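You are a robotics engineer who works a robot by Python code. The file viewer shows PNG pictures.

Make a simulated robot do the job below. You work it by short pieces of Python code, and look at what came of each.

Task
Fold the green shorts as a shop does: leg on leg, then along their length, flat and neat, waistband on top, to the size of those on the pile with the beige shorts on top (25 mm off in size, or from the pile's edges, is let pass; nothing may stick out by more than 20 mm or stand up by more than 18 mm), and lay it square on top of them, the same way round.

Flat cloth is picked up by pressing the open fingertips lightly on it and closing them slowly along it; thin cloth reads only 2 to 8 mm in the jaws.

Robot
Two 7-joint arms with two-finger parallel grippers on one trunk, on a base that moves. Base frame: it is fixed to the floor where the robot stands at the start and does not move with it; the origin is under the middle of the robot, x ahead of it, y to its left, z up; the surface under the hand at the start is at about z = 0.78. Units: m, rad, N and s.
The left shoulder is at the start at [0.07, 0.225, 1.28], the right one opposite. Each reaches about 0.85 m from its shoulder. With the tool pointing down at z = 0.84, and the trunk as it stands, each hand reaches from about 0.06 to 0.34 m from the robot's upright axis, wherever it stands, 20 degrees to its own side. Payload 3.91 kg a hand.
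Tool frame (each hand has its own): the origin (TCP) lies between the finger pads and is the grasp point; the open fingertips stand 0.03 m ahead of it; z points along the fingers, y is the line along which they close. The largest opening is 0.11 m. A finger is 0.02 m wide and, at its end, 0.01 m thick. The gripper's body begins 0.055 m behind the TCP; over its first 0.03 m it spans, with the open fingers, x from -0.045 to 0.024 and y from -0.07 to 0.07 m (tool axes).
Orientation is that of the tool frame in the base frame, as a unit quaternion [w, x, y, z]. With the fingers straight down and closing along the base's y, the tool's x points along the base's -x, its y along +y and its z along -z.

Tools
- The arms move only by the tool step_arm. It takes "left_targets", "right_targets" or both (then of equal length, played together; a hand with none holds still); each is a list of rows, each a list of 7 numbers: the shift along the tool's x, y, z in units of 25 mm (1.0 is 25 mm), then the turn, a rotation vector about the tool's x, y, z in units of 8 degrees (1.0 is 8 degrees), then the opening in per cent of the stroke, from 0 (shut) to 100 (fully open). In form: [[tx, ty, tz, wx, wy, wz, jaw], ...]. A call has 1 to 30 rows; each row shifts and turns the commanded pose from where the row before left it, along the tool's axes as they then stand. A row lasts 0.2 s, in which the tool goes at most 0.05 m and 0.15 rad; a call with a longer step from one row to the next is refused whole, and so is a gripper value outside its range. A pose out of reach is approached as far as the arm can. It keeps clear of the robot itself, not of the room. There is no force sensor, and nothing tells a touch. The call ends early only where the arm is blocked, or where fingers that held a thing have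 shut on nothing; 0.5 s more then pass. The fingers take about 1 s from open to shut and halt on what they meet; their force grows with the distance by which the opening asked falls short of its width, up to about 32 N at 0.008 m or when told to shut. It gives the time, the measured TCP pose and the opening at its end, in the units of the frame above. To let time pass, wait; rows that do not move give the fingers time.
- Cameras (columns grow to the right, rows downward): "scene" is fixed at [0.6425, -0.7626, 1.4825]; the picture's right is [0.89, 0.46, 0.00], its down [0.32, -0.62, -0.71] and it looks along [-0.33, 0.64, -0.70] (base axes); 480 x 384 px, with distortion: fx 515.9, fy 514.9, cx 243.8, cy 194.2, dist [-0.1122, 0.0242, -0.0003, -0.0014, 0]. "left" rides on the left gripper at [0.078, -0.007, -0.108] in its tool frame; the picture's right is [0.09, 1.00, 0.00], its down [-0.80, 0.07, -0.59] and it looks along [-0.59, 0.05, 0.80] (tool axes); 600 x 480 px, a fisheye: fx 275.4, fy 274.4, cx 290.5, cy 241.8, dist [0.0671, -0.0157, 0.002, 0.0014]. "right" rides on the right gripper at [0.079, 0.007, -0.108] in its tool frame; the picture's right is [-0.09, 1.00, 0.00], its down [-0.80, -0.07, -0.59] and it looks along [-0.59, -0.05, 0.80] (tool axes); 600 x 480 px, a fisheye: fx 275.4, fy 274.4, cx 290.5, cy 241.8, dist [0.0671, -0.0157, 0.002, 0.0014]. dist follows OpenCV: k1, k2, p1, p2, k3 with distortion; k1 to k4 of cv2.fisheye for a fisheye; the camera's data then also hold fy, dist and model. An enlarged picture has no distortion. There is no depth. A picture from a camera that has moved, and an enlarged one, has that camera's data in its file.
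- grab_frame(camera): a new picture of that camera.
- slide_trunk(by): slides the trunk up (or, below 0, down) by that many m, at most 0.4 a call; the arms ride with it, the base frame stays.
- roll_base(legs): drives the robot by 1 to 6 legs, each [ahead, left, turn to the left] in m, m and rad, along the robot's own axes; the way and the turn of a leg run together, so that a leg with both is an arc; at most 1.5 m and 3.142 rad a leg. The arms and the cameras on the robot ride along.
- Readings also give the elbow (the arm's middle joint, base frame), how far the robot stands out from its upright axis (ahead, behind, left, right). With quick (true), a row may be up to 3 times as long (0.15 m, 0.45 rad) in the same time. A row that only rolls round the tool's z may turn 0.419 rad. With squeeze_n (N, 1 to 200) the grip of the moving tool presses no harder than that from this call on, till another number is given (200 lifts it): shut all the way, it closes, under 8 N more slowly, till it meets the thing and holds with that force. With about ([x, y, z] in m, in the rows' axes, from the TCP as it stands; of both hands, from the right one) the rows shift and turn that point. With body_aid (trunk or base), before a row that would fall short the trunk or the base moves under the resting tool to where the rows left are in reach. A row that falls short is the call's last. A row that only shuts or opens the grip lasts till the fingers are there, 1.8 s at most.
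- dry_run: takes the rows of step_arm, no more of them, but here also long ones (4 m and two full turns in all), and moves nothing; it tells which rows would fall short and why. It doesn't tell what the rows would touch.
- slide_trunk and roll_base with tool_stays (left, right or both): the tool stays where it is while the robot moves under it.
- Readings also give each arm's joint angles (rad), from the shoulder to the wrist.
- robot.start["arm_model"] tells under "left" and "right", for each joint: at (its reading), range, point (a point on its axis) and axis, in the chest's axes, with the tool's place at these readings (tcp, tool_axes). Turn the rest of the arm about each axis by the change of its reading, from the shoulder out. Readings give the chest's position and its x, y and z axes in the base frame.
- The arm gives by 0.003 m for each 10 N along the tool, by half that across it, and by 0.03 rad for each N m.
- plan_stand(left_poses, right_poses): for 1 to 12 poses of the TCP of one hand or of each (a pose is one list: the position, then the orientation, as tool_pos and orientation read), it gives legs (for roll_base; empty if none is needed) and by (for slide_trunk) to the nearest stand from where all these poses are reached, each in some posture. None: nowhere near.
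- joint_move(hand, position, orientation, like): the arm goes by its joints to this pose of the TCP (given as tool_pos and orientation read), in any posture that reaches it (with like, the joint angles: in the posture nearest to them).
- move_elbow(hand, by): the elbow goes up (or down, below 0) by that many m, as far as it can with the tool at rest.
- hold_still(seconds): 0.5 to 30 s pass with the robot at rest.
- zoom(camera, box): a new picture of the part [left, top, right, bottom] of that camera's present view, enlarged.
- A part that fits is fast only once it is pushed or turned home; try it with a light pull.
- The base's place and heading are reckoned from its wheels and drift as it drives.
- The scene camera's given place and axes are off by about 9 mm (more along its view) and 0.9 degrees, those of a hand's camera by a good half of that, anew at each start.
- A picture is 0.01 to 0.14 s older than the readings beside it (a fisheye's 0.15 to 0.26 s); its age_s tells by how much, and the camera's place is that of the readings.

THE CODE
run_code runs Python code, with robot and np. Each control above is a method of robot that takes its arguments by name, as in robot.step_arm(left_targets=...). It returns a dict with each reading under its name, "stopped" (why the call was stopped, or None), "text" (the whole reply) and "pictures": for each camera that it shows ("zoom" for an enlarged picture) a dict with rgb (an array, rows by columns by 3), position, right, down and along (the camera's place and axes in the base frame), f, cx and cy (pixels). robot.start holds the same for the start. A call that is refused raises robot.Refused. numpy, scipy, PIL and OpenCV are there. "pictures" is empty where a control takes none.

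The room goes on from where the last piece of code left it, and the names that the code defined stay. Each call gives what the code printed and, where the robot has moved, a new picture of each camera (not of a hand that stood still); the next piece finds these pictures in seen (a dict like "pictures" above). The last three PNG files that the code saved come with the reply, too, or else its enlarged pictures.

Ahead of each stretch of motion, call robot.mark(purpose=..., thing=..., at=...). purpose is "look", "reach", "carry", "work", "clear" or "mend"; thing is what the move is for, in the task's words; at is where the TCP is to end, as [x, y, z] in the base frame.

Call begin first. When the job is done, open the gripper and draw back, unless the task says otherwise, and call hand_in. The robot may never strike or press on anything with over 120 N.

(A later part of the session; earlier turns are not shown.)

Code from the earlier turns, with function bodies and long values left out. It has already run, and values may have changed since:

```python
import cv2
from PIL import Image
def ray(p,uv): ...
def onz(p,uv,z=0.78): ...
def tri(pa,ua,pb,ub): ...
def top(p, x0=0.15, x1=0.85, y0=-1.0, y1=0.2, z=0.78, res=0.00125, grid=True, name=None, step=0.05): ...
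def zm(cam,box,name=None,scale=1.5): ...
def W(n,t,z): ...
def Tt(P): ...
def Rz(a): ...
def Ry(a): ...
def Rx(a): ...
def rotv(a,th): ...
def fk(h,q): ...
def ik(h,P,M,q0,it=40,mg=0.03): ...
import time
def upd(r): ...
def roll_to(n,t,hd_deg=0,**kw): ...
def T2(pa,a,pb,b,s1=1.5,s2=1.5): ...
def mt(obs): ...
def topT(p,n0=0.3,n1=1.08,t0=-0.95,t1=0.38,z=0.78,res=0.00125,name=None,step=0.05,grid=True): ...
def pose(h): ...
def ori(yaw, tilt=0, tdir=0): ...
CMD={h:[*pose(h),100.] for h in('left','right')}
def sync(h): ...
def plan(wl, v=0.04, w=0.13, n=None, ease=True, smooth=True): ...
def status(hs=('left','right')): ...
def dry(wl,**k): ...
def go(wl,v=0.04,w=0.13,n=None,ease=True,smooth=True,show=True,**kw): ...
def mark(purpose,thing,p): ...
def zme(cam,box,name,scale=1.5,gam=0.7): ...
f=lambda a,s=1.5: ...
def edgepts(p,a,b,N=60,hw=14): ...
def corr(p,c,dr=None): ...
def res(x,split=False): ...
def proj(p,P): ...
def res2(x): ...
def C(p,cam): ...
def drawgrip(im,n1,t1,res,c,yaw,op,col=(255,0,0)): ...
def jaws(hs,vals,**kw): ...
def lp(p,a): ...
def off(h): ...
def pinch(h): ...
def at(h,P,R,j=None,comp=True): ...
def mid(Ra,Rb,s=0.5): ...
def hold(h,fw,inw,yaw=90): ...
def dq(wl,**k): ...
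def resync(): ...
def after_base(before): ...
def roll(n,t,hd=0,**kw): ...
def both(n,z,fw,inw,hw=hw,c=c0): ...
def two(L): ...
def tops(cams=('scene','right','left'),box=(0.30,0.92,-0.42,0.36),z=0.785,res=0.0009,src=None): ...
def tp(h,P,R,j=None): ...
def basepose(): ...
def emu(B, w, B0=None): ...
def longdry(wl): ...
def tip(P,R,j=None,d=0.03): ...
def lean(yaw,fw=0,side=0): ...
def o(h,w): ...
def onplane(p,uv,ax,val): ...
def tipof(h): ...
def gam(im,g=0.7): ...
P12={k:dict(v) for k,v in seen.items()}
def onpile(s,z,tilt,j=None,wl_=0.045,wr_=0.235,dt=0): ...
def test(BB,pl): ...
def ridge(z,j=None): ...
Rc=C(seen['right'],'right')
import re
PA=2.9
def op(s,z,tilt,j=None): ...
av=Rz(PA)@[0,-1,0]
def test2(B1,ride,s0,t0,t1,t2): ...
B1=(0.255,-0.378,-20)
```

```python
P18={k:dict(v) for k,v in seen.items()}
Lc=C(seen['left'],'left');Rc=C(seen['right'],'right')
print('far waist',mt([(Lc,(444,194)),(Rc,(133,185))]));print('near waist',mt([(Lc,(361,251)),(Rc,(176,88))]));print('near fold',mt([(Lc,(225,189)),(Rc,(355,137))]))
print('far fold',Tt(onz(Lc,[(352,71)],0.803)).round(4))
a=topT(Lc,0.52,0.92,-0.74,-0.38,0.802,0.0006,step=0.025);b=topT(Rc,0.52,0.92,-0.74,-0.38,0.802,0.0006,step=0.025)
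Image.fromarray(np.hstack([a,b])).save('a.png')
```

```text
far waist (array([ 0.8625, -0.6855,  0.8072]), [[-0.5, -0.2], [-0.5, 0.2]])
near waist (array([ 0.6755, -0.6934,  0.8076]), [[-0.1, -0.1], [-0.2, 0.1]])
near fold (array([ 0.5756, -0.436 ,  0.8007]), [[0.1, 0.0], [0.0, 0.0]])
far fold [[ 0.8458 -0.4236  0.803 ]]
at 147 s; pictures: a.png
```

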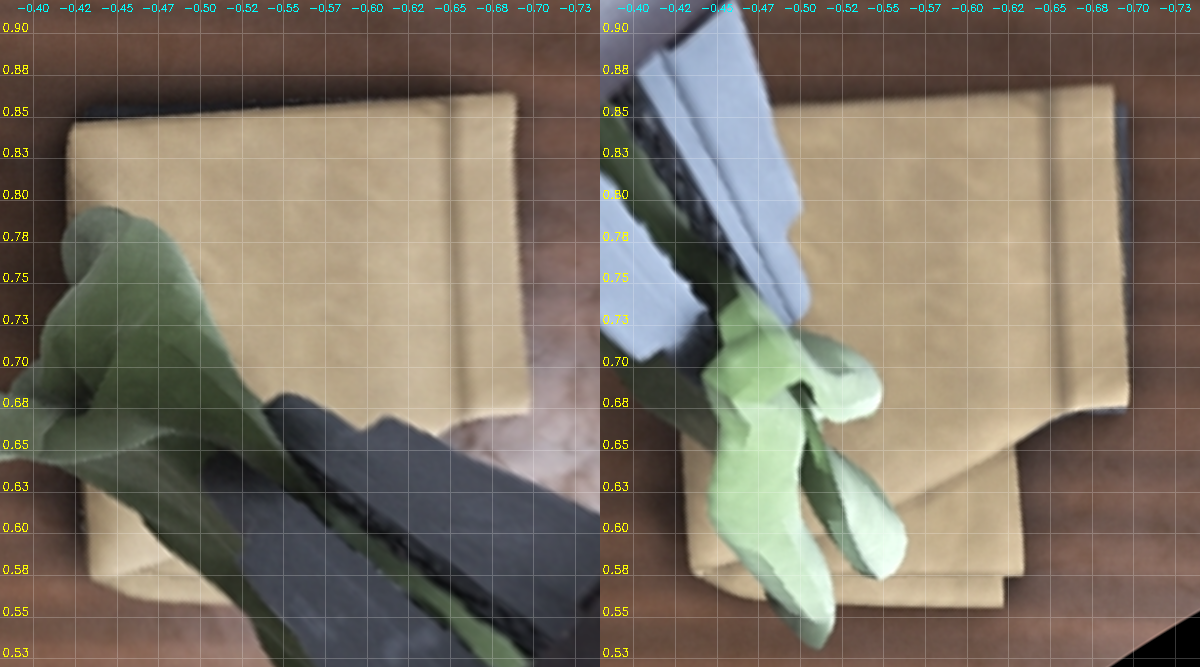

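```python
PF=np.array([0.851,-0.421,0]);OFF={h:off(h) for h in('left','right')}
def oo(w): return o('left',w[0]),o('right',w[1])
p0=oo(op(0.385,1.075,40,0))
cm=(tipof('left')+tipof('right'))/2;ce=(op(0.385,1.075,40)[0][0]+op(0.385,1.075,40)[1][0])/2+op(0.385,1.075,40)[0][1][:,2]*0.03
c=(cm+ce)/2+[0.01,0,0.008];Rl=mid(CMD['left'][1],p0[0][1]);Rr=mid(CMD['right'][1],p0[1][1]);u=Rz(23)@[1,0,0]
pm=oo((tip(c+u*0.085,Rl,0),tip(c-u*0.085,Rr,0)))
wl=two([pm,p0]);s=dq(wl,n=18);print(s,dq(two([pm,p0,oo(op(0.25,0.925,40,0))])))
if s=='ok':
    mark('carry','green shorts to the pile',p0[1][0])
    r=go(wl,n=18)
```

```text
ok ok
left p [ 0.8059 -0.7909  1.098 ] err [3.5 3.1 1.9] rot err [-0.   0.5  0.2] open 0.0048 q [1.784, -0.218, -2.061, 0.737, -0.534, 0.536, 0.225] elbow [ 0.64 -0.36  1.33]
right p [ 0.6343 -0.8001  1.0988] err [ 0.5  2.1 -0.5] rot err [-0.3  0.3  0.1] open 0.0081 q [2.358, 0.253, -2.492, 1.918, -1.347, 0.134, 2.496] elbow [ 0.43 -0.75  1.48]
t 153.2 chest [ 0.259 -0.383  1.28 ] hd -19.4
at 153 s; pictures: scene, right, left
```

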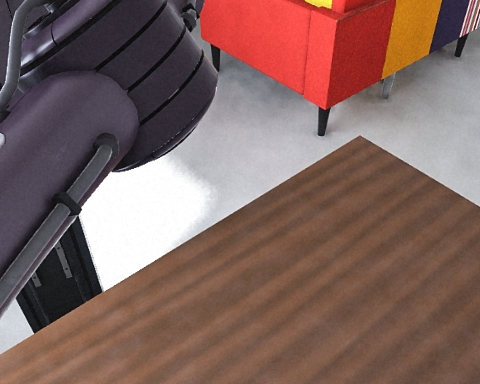

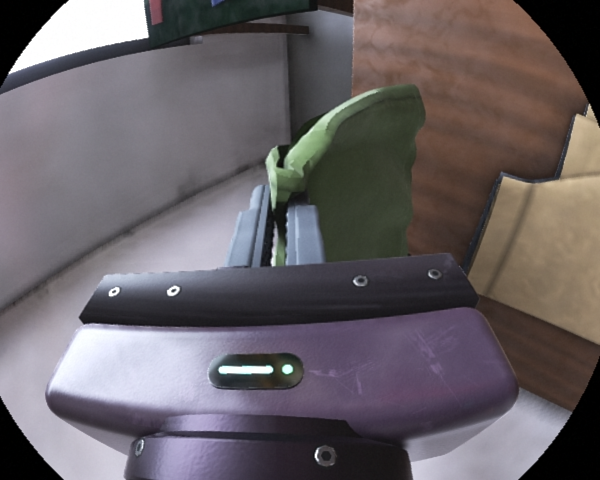

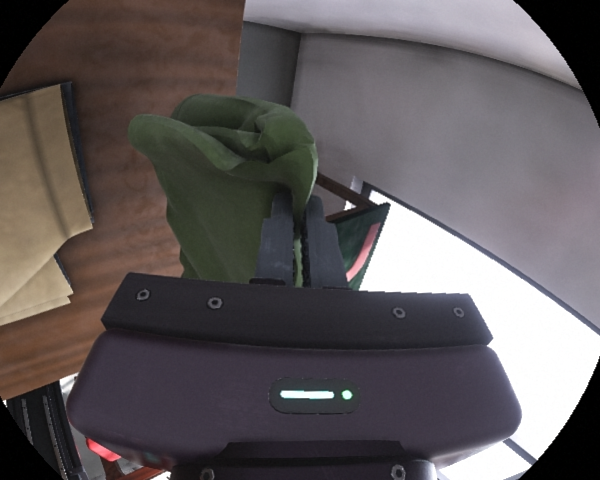

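```python
OFF={h:off(h) for h in('left','right')}
wl=two([oo(op(0.37,1.03,40,0)),oo(op(0.25,0.925,40,0))]);s=dq(wl,v=0.018);print(s)
if s=='ok':
    mark('carry','green shorts onto the pile',op(0.03,0.828,40)[1][0])
    r=go(wl,v=0.018)
```

```text
ok
left p [ 0.7962 -0.6531  0.948 ] err [2.  4.7 1.9] rot err [-0.1  0.5  0.3] open 0.0048 q [1.635, 0.22, -2.152, 1.295, -0.319, 0.201, 0.093] elbow [ 0.69 -0.24  1.29]
right p [ 0.6268 -0.6619  0.9473] err [-0.7  3.6 -1.2] rot err [-0.4  0.3  0.1] open 0.0081 q [1.913, -0.14, -2.4, 1.744, -1.365, 0.072, 2.908] elbow [ 0.53 -0.66  1.37]
t 159.7 chest [ 0.259 -0.381  1.281] hd -19.4
at 160 s; pictures: scene, right, left
```

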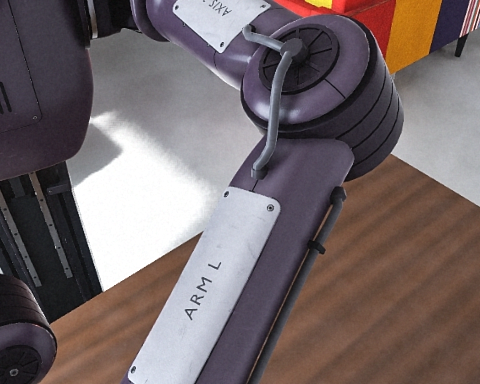

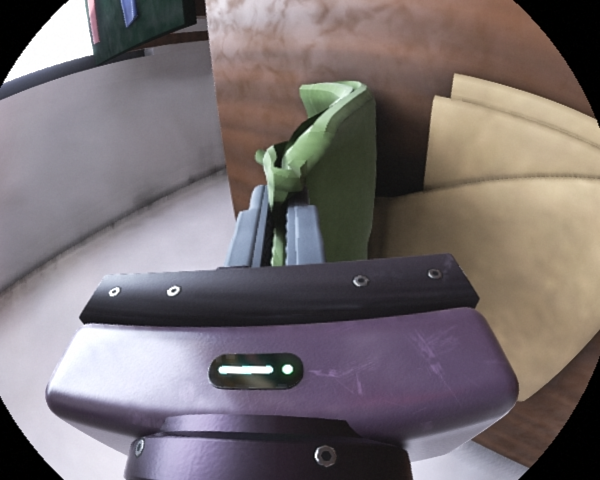

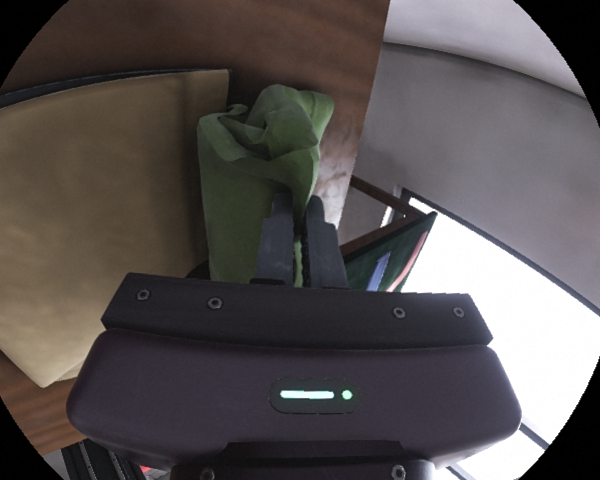

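```python
B=basepose()
for ride in (0.14,0.15,0.16,0.17):
    B2=(B[0]-av[0]*ride,B[1]-av[1]*ride,B[2])
    pl=[oo(op(0.05,0.865,40,0)),oo(op(0.03,0.828,40,0)),oo(op(0.0,0.86,35,0))]
    print(ride,longdry({'left':[emu(B2,w[0]) for w in pl],'right':[emu(B2,w[1]) for w in pl]})[:200])
```

```text
0.14 every row is in reach
0.15 every row is in reach
0.16 every row is in reach
0.17 every row is in reach
at 160 s; pictures: scene
```

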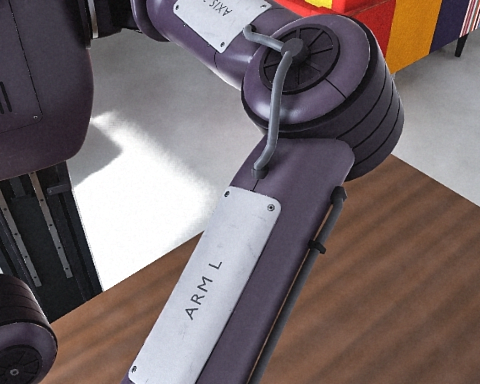

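```python
ride=0.15
r=roll(B[0]-av[0]*ride,B[1]-av[1]*ride,B[2])
print(basepose(),tipof('left'),tipof('right'))
```

```text
left p [ 0.7918 -0.4994  0.9486] err [2.  4.8 1.9] rot err [-0.1  0.5  0.3] open 0.0048 q [1.635, 0.22, -2.152, 1.295, -0.319, 0.201, 0.093] elbow [ 0.69 -0.09  1.29]
right p [ 0.6226 -0.5077  0.9478] err [-0.7  3.6 -1.2] rot err [-0.4  0.3  0.1] open 0.0081 q [1.915, -0.138, -2.398, 1.742, -1.361, 0.073, 2.904] elbow [ 0.52 -0.51  1.37]
t 162.0 chest [ 0.255 -0.227  1.281] hd -19.7
(np.float64(0.24942422880871326), np.float64(-0.23336879415032907), np.float64(-19.71025702893235)) [ 0.79271504 -0.51873876  0.9257046 ] [ 0.62347517 -0.52710989  0.92490034]
at 162 s; pictures: scene, right, left
```

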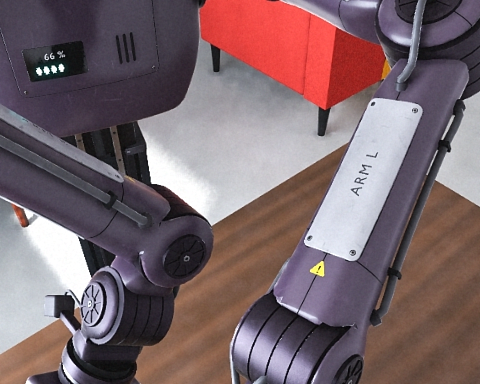

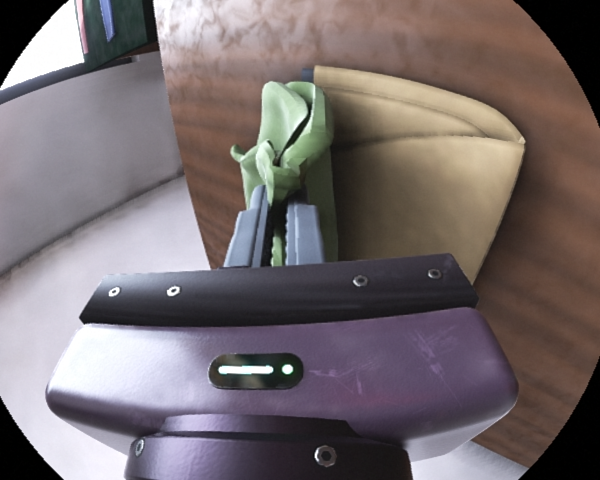

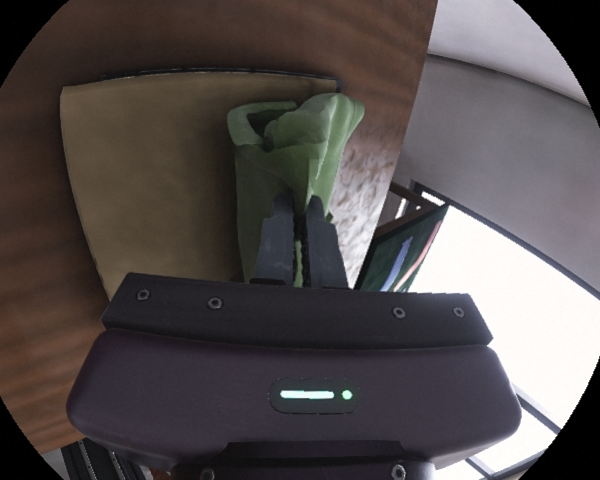

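```python
P19={k:dict(v) for k,v in seen.items()}
Lc=C(seen['left'],'left');Rc=C(seen['right'],'right')
print('far fold',Tt(onz(Lc,[(63,88),(335,79)],0.804)).round(4),'near fold, leg',Tt(onz(Rc,[(525,142),(315,66)],0.80)).round(4))
a=gam(topT(Lc,0.52,0.92,-0.78,-0.38,0.803,0.0006,step=0.025));b=gam(topT(Rc,0.52,0.92,-0.78,-0.38,0.80,0.0006,step=0.025),0.8)
Image.fromarray(np.hstack([a,b])).save('a.png')
Zl=zme('left',[200,60,390,250],'z0.png',1.5,0.6);Zr=zme('right',[210,50,390,230],'z1.png',1.5,0.8)
```

```text
far fold [[ 0.8544 -0.4096  0.804 ]
 [ 0.8638 -0.6677  0.804 ]] near fold, leg [[ 0.5856 -0.409   0.8   ]
 [ 0.556  -0.5924  0.8   ]]
at 162 s; pictures: a.png, z0.png, z1.png
```

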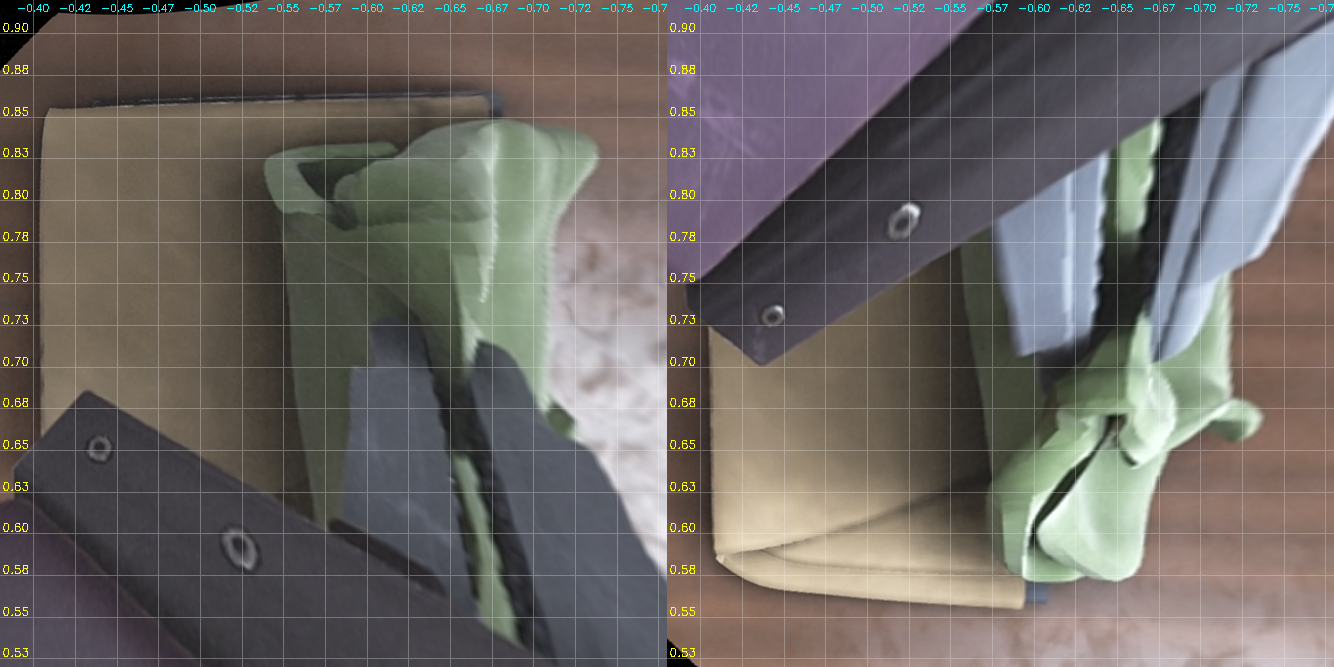

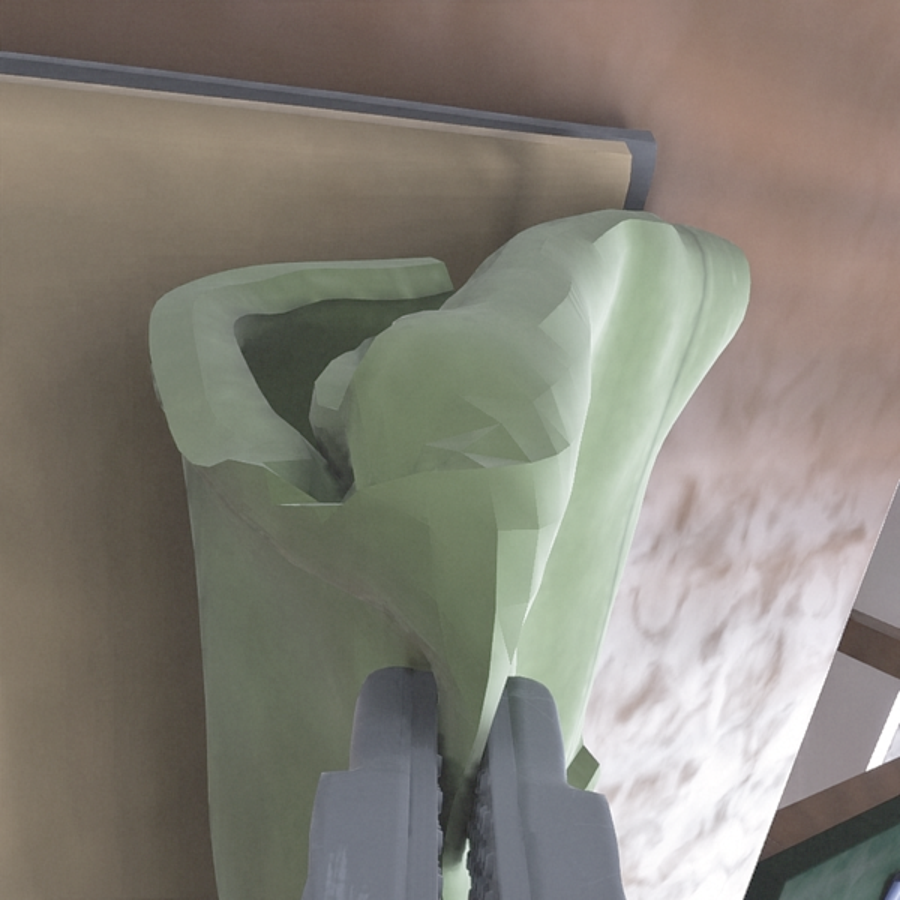

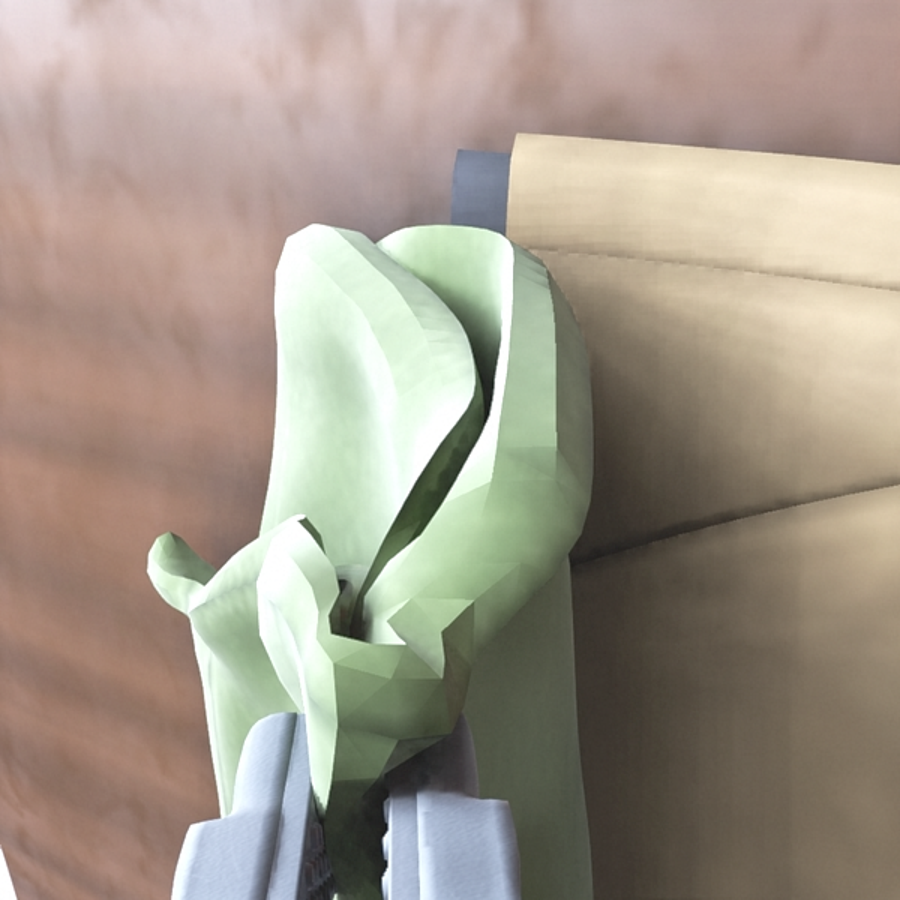

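```python
PF=np.array([0.855,-0.408,0]);PA=0.8;OFF={h:off(h) for h in('left','right')}
wl=two([oo(op(0.068,0.875,40,0)),oo(op(0.036,0.832,40,0))]);s=dq(wl,v=0.015);print(s)
if s=='ok':
    r=go(wl,v=0.015)
    print(tipof('left'),tipof('right'))
```

```text
ok
left p [ 0.789  -0.4272  0.8555] err [0.7 3.2 2.4] rot err [-0.   0.5  0.5] open 0.0048 q [1.457, 0.358, -2.199, 1.3, -0.204, 0.185, -0.119] elbow [ 0.69 -0.05  1.24]
right p [ 0.6206 -0.4292  0.8545] err [-0.4  2.4 -1.7] rot err [-0.5  0.2 -0. ] open 0.0081 q [1.557, -0.37, -2.417, 1.353, -1.44, 0.026, 2.946] elbow [ 0.54 -0.44  1.26]
t 164.9 chest [ 0.255 -0.228  1.281] hd -19.8
[ 0.78920908 -0.44645115  0.83252294] [ 0.62076614 -0.44866439  0.83168042]
at 165 s; pictures: scene, right, left
```

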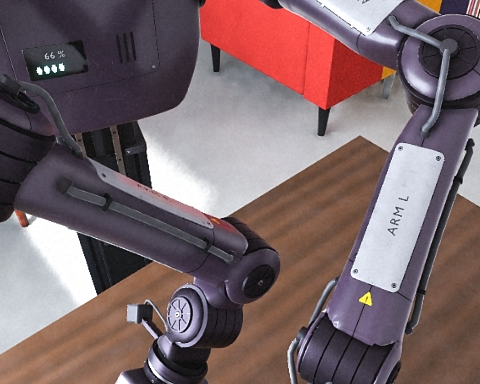

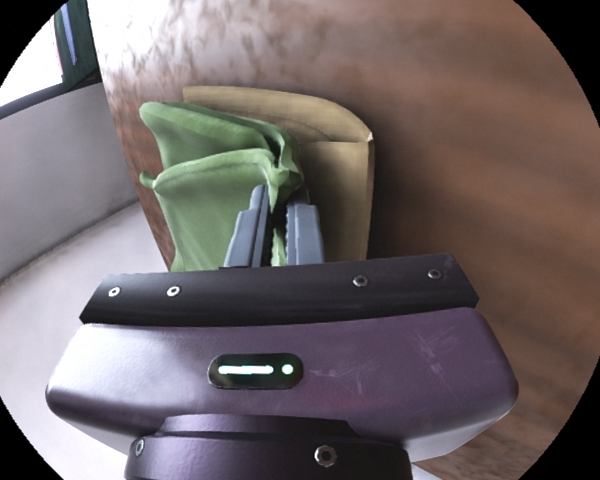

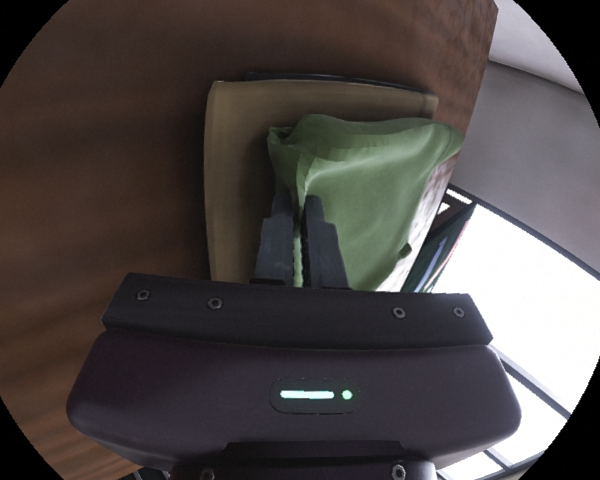

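```python
P20={k:dict(v) for k,v in seen.items()}
Lc=C(seen['left'],'left');Rc=C(seen['right'],'right')
a=gam(topT(Lc,0.52,0.92,-0.78,-0.36,0.804,0.0006,step=0.025));b=gam(topT(Rc,0.52,0.92,-0.78,-0.36,0.80,0.0006,step=0.025),0.8)
Image.fromarray(np.hstack([a,b])).save('a.png')
Zl20=zme('left',[195,60,475,290],'z0.png',1.7,0.6);Zr20=zme('right',[125,70,385,280],'z1.png',1.7,0.8)
```

```text
at 165 s; pictures: a.png, z0.png, z1.png
```

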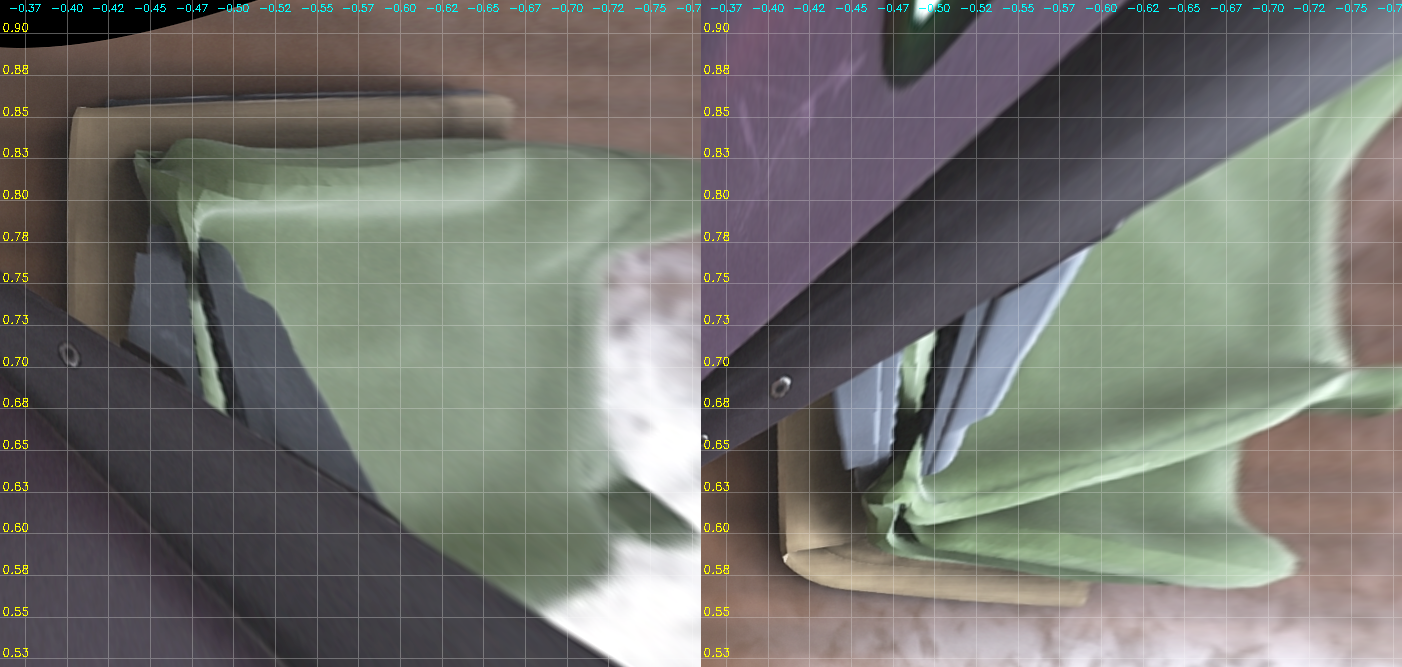

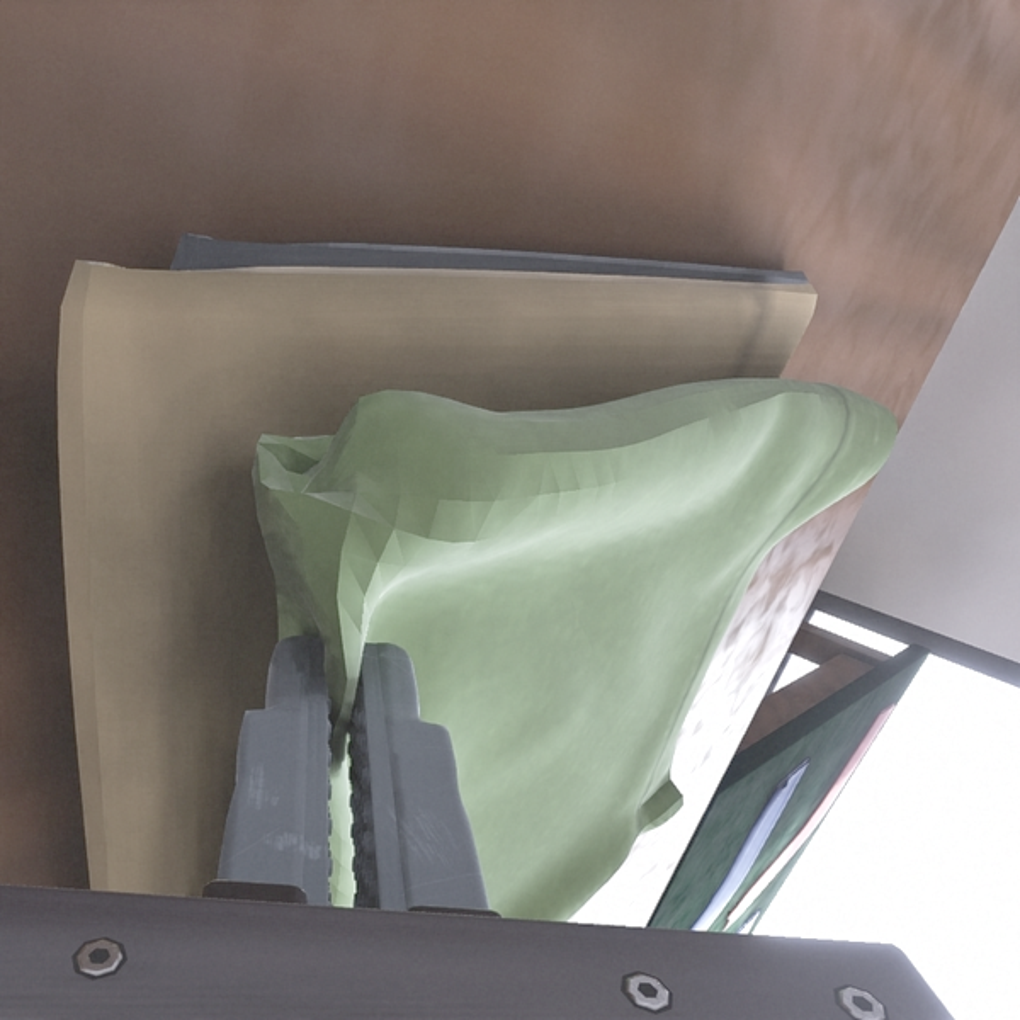

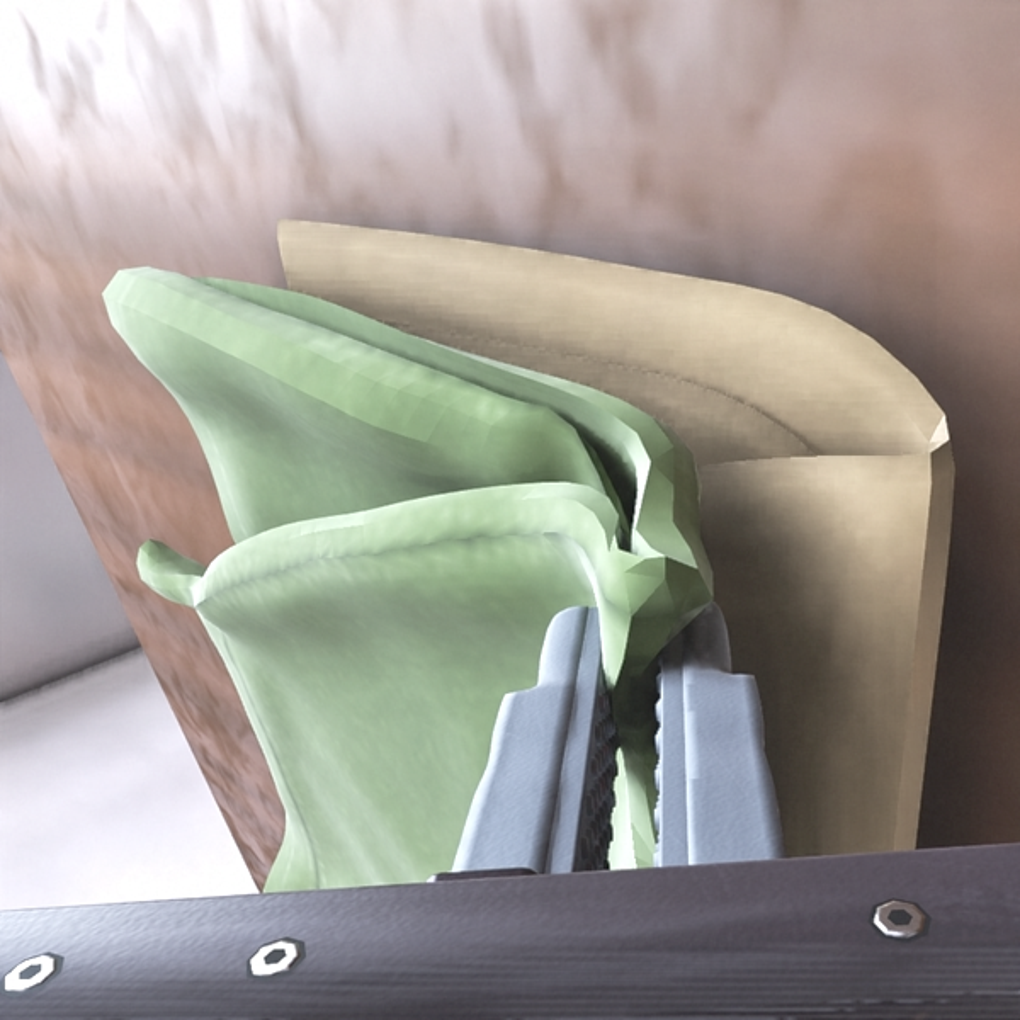

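```python
def op(s,z,tilt,j=None): return onpile(s,z,tilt,j,0.060,0.230)
wl=two([oo(op(0.024,0.829,40,0))]);s=dq(wl,n=2);print(s)
w2=two([oo(op(0.024,0.829,40,26)),oo(op(-0.005,0.845,36,30)),oo(op(0.0,0.90,20,40))]);s2=dq(w2,v=0.015);print(s2)
if s=='ok' and s2=='ok':
    r=go(wl,n=2)
    mark('clear','green shorts',op(0.0,0.90,20)[1][0])
    r=jaws(['left','right'],[25])
    r=go(two([oo(op(-0.005,0.845,36,30)),oo(op(0.0,0.90,20,40))]),v=0.015)
```

```text
right hand would fall short: row 1, 2 (row 1: the arm would meet the robot's body; short by 0.005 m and 0.0 ra
right hand would fall short: row 1, 2, 3 (row 1: the arm would meet the robot's body; short by 0.005 m and 0.0
at 165 s; pictures: scene
```

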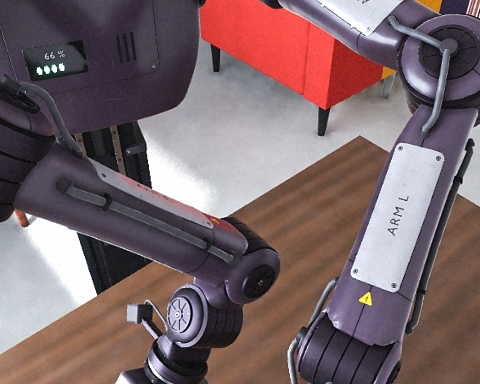

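```python
for tl in (37,35,33,30):
    seq=[oo(op(0.024,0.829,tl,0)),oo(op(-0.008,0.842,tl-10,30)),oo(op(0.0,0.90,10,40))]
    s=dq(two(seq),v=0.012,w=0.07);print(tl,s)
    if s=='ok': break
if s=='ok':
    r=go(two(seq[:1]),n=2)
    mark('clear','green shorts',op(0.0,0.90,10)[1][0])
    r=jaws(['left','right'],[25])
    r=go(two(seq[1:]),v=0.015,w=0.08)
```

```text
37 ok
left p [ 0.7935 -0.4157  0.853 ] err [0.4 3.9 1.9] rot err [-0.2  0.6  0.4] open 0.0048 q [1.463, 0.368, -2.183, 1.295, -0.272, 0.194, -0.136] elbow [ 0.69 -0.05  1.24]
right p [ 0.6248 -0.4181  0.853 ] err [-1.   2.7 -1.2] rot err [-0.5  0.1 -0. ] open 0.0081 q [1.566, -0.356, -2.389, 1.353, -1.412, 0.03, 2.932] elbow [ 0.54 -0.44  1.26]
t 165.9 chest [ 0.254 -0.228  1.281] hd -19.8
left p [ 0.7937 -0.4166  0.8532] err [0.6 3.  2.1] rot err [-0.   0.3  0.4] open 0.0279 q [1.464, 0.363, -2.183, 1.293, -0.276, 0.19, -0.134] elbow [ 0.69 -0.05  1.24]
right p [ 0.6255 -0.4192  0.8526] err [-0.3  1.6 -1.6] rot err [-0.5  0.2  0. ] open 0.027 q [1.564, -0.353, -2.391, 1.353, -1.41, 0.028, 2.929] elbow [ 0.54 -0.44  1.26]
t 167.5 chest [ 0.255 -0.227  1.281] hd -19.8
left p [ 0.7935 -0.4061  0.9298] err [0.6 2.3 2.1] rot err [-0.2  0.5  0.3] open 0.0429 q [1.742, 0.119, -2.21, 1.236, -0.836, 0.361, 0.019] elbow [ 0.68 -0.12  1.32]
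right p [ 0.6249 -0.4075  0.9291] err [-0.8  2.1 -1.6] rot err [-0.2  0.   0.2] open 0.0432 q [1.801, 0.122, -2.124, 1.78, -1.183, 0.061, 2.824] elbow [ 0.51 -0.58  1.34]
t 170.1 chest [ 0.254 -0.229  1.281] hd -19.8
at 170 s; pictures: scene, right, left
```

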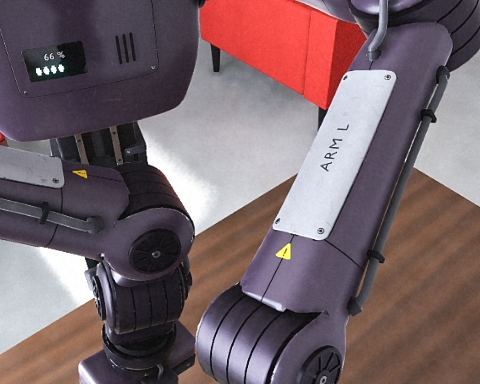

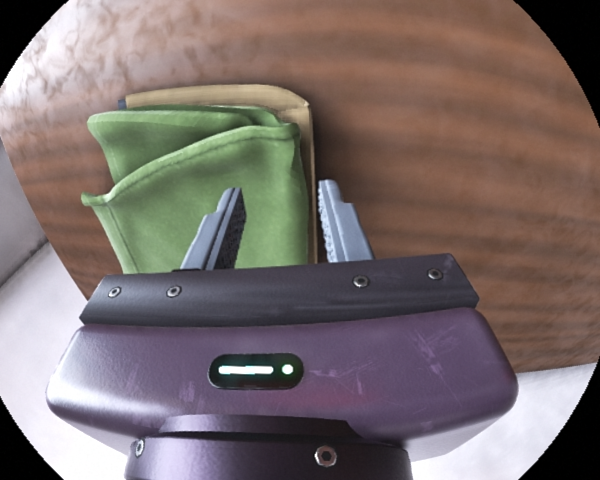

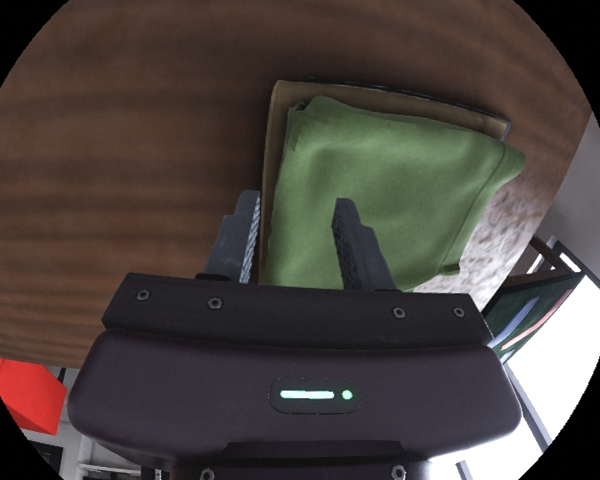

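```python
P21={k:dict(v) for k,v in seen.items()}
Lc=C(seen['left'],'left');Rc=C(seen['right'],'right')
a=gam(topT(Lc,0.52,0.92,-0.78,-0.36,0.82,0.0006,step=0.025));b=gam(topT(Rc,0.52,0.92,-0.78,-0.36,0.82,0.0006,step=0.025),0.8)
Image.fromarray(np.hstack([a,b])).save('a.png')
Zl21=zme('left',[250,70,540,300],'z0.png',1.8,0.6);Zr21=zme('right',[70,70,330,280],'z1.png',1.8,0.8)
```

```text
at 170 s; pictures: a.png, z0.png, z1.png
```

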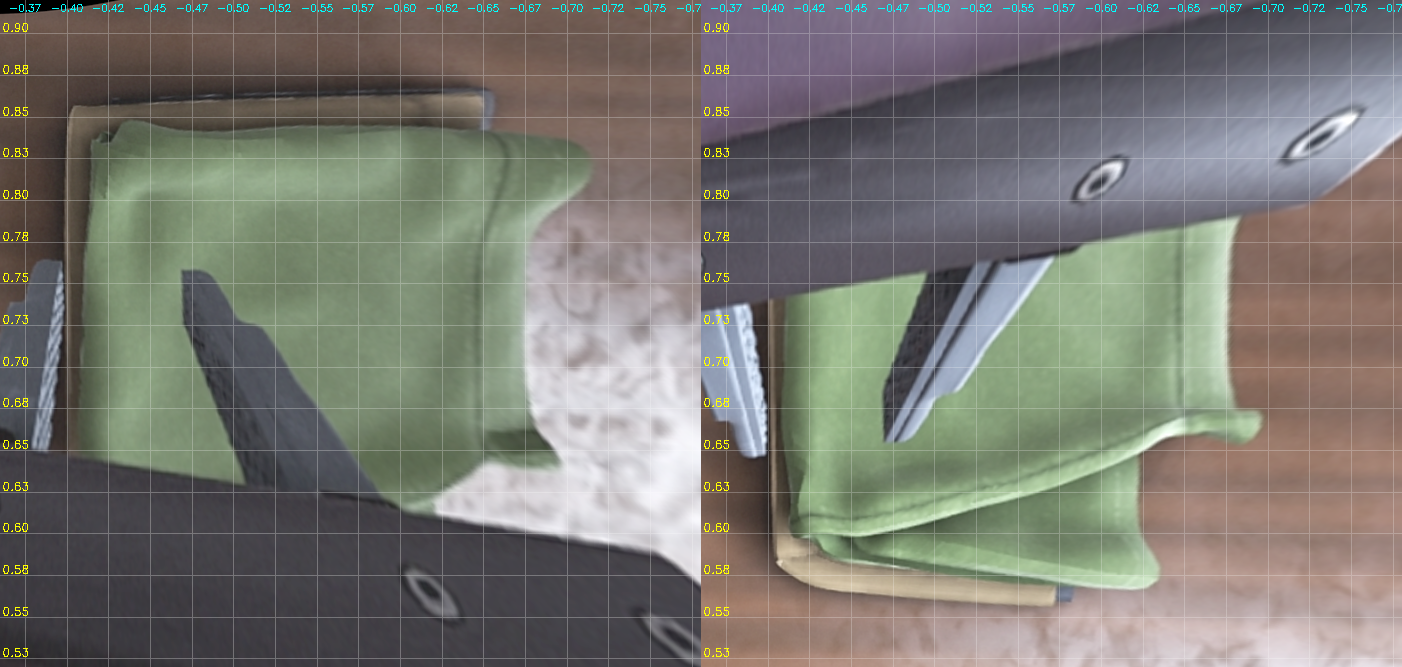

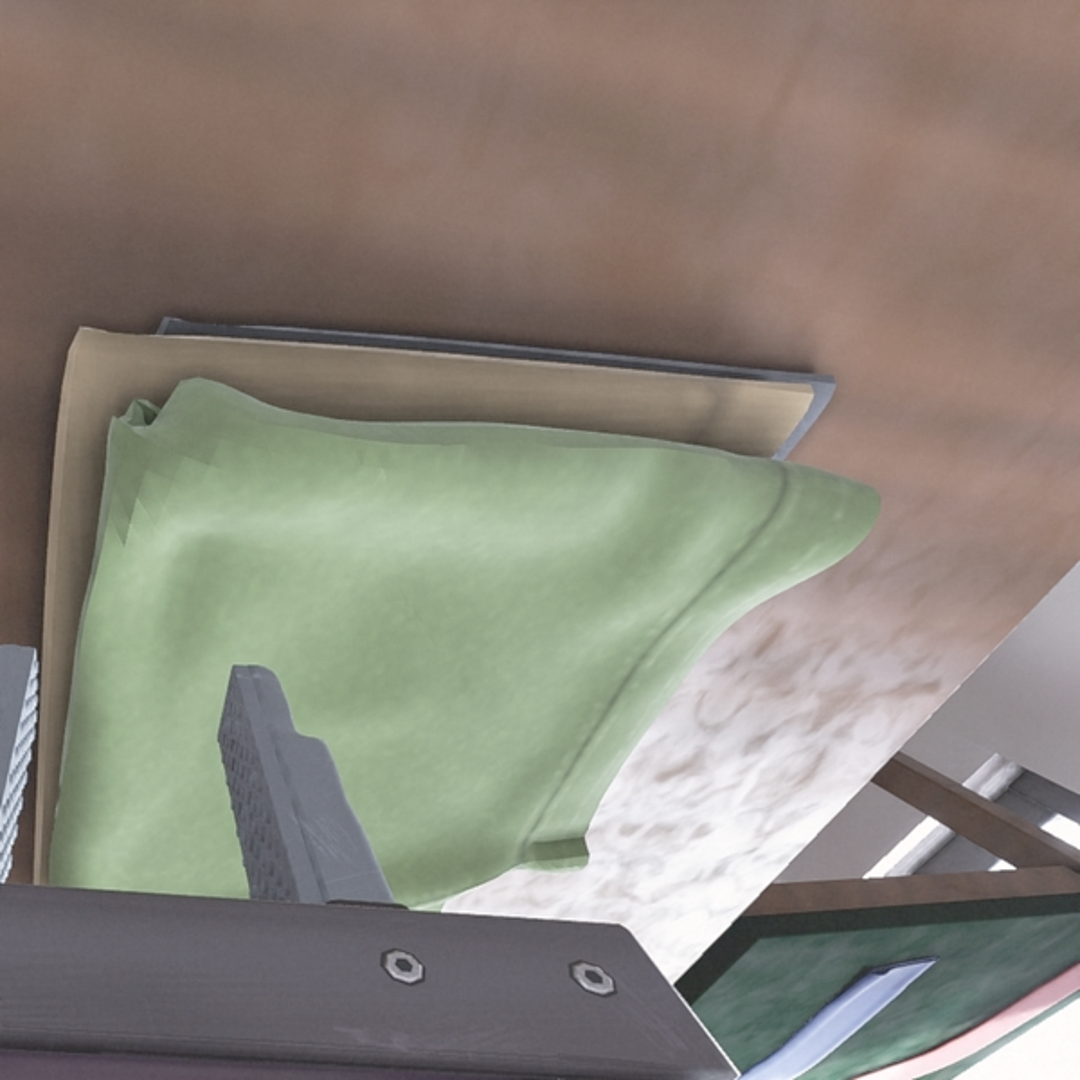

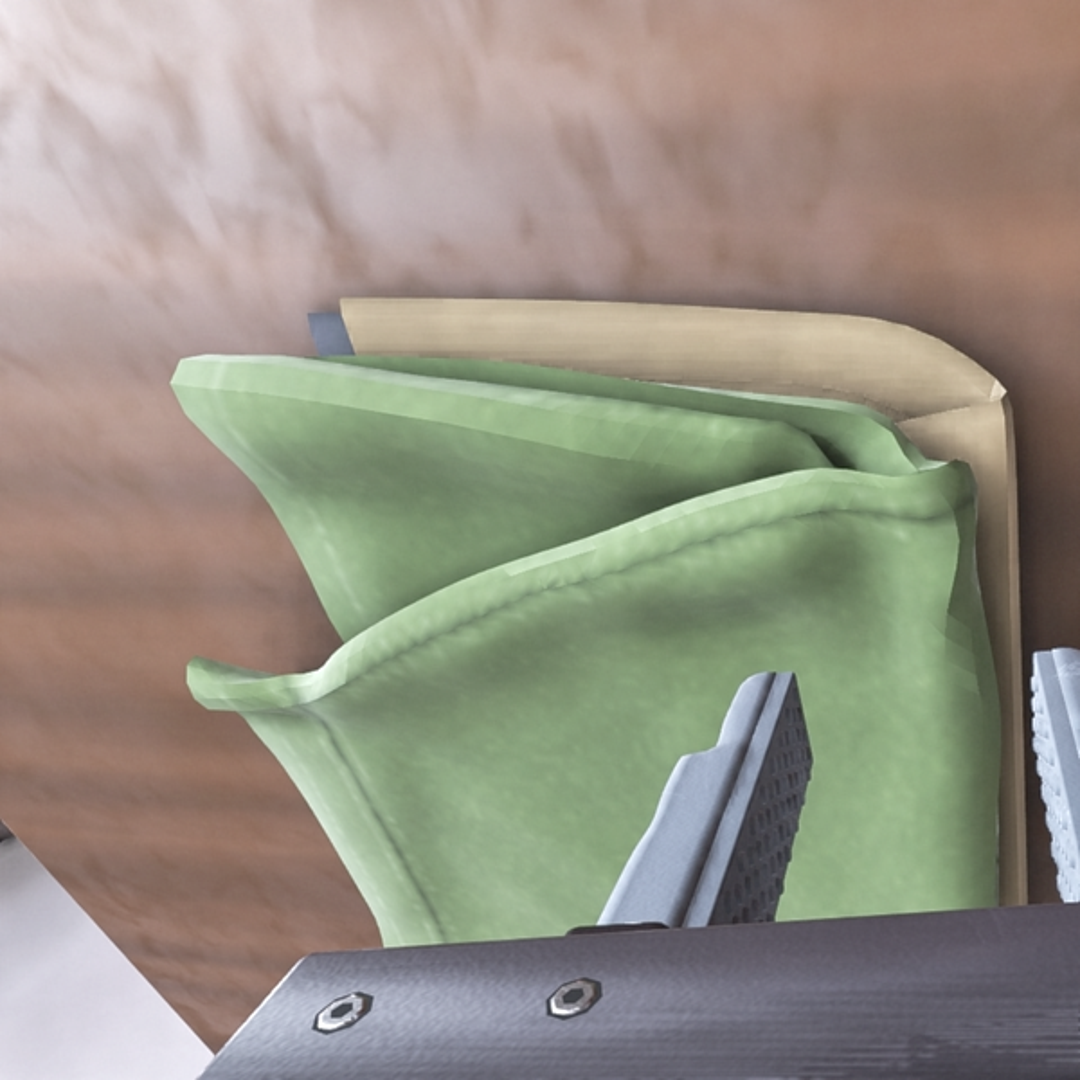

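```python
def zoombox(cam,p,box3,pad=4):
    n0,n1,t0,t1,z=box3
    P=np.array([W(n,t,z) for n in np.linspace(n0,n1,5) for t in np.linspace(t0,t1,5)]);u=proj(C(p,cam),P)
    H,Wd=p['rgb'].shape[:2]
    b=[max(0,u[:,0].min()-pad),max(0,u[:,1].min()-pad),min(Wd,u[:,0].max()+pad),min(H,u[:,1].max()+pad)]
    return C(robot.zoom(camera=cam,box=[int(x) for x in b])['pictures']['zoom'],cam)
def sweep(pics,n0=0.54,n1=0.89,t0=-0.74,t1=-0.38,zs=np.arange(0.776,0.872,0.001),res=0.0007,win=8):
    best=None;vol=[]
    for z in zs:
        ims=[];ms=[]
        for p in pics:
            im=topT(p,n0,n1,t0,t1,z,res,grid=False).astype(np.float32)
            m=((im[...,1]>im[...,0]*1.03)&(im[...,1]>im[...,2]*1.05)).astype(np.float32)
            g=np.log(im.sum(2)+10);w=cv2.GaussianBlur(m,(0,0),5)+1e-3
            hp=(cv2.GaussianBlur(g*m,(0,0),1.3)/(cv2.GaussianBlur(m,(0,0),1.3)+1e-3)-cv2.GaussianBlur(g*m,(0,0),5)/w)*m
            hp=np.tanh(hp/0.012);ims.append(hp);ms.append(m)
        num=0;den=0
        for i in range(len(pics)):
            for j in range(i):
                m=ms[i]*ms[j];G=lambda a:cv2.GaussianBlur(a,(0,0),win)
                c=G(ims[i]*ims[j])/np.sqrt(G(ims[i]**2*m)*G(ims[j]**2*m)+1e-6);wt=G(m)*m
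                num=num+c*wt;den=den+wt
        vol.append(num/(den+0.3))
    vol=np.array(vol);from scipy.ndimage import gaussian_filter1d
    vol=gaussian_filter1d(vol,1.0,axis=0)
    return zs[vol.argmax(0)],vol.max(0),(n0,n1,t0,t1,res)
def showh(Hm,Q,geo,name,thr=0.3,z0=0.80,z1=0.86):
    n0,n1,t0,t1,res=geo
    im=cv2.applyColorMap(np.clip((Hm-z0)/(z1-z0)*255,0,255).astype(np.uint8),cv2.COLORMAP_JET)[...,::-1].copy();im[Q<thr]=0
    im=cv2.resize(im,None,fx=2,fy=2,interpolation=cv2.INTER_NEAREST);k=int(round(0.02/res))
    for i in range(k//2,Hm.shape[0],k):
        cv2.putText(im,'%.2f'%(n1-i*res),(0,2*i),0,0.4,(255,255,255),1)
        for j in range(k//2,Hm.shape[1],k):
            q=Q[i-5:i+6,j-5:j+6]>thr
            if q.mean()>0.5: cv2.putText(im,'%d'%round(np.median(Hm[i-5:i+6,j-5:j+6][q])*1000-800),(2*j-8,2*i+4),0,0.45,(0,0,0),2)
    for j in range(k//2,Hm.shape[1],k): cv2.putText(im,'%.2f'%(t1-j*res),(2*j-20,12),0,0.38,(255,255,255),1)
    Image.fromarray(im).save(name)
t0_=time.time()
Hm,Q,geo=sweep([C(Zl21,'left'),C(Zr21,'right')]);showh(Hm,Q,geo,'a.png');print(time.time()-t0_)
```

```text
5.039849758148193
at 170 s; pictures: a.png
```

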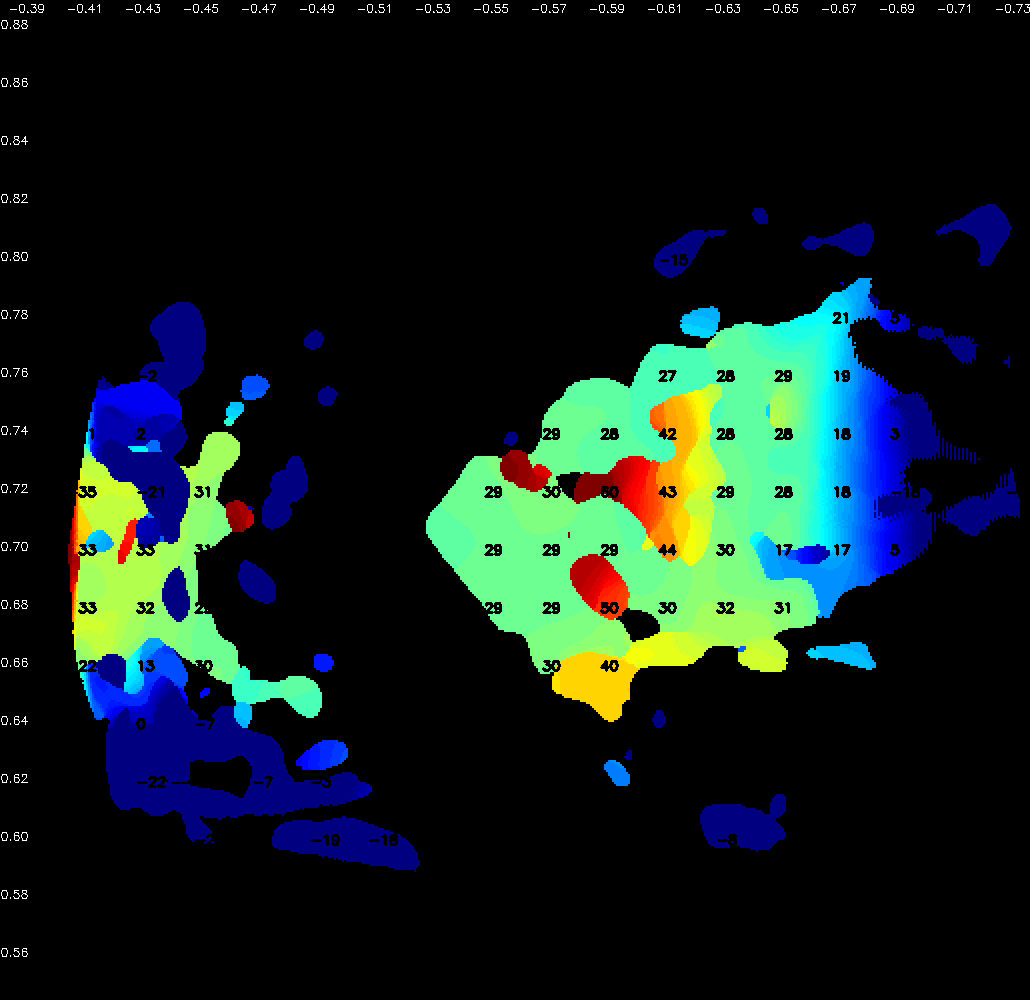

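```python
BW=(0.24,-0.52,0);OFF={h:off(h) for h in('left','right')}
Lw=emu(BW,((0.78,-0.47,1.03),ori(180),100));Rw=emu(BW,((0.66,-0.64,1.03),ori(90),100))
wl={'left':[o('left',Lw)],'right':[o('right',Rw)]};s=dq(wl,w=0.14);print(s)
if s=='ok':
    mark('look','green shorts on the pile',(0.78,-0.47,1.03))
    r=go(wl,w=0.14);r=roll(*BW)
```

```text
ok
left p [ 0.7753 -0.368   1.0304] err [1.4 3.2 2.5] rot err [-0.1  0.2  0.4] open 0.1098 q [2.032, 0.11, -2.25, 1.41, -1.016, 0.548, -0.269] elbow [ 0.65 -0.11  1.4 ]
right p [ 0.6046 -0.488   1.0298] err [-0.3  2.5 -1.8] rot err [-0.1  0.1  0. ] open 0.1101 q [2.164, 0.518, -2.222, 2.039, -1.054, 0.307, 1.438] elbow [ 0.41 -0.67  1.42]
t 173.2 chest [ 0.254 -0.229  1.281] hd -19.8
left p [ 0.783  -0.465   1.0301] err [0.2 3.5 2.5] rot err [-0.2  0.2  0.4] open 0.1098 q [2.032, 0.11, -2.25, 1.41, -1.016, 0.548, -0.269] elbow [ 0.58 -0.27  1.4 ]
right p [ 0.6635 -0.6362  1.0299] err [-1.1  2.2 -1.8] rot err [-0.1  0.   0. ] open 0.1101 q [2.164, 0.518, -2.222, 2.039, -1.054, 0.307, 1.438] elbow [ 0.54 -0.87  1.42]
t 175.8 chest [ 0.245 -0.512  1.281] hd 0.2
at 176 s; pictures: scene, right, left
```

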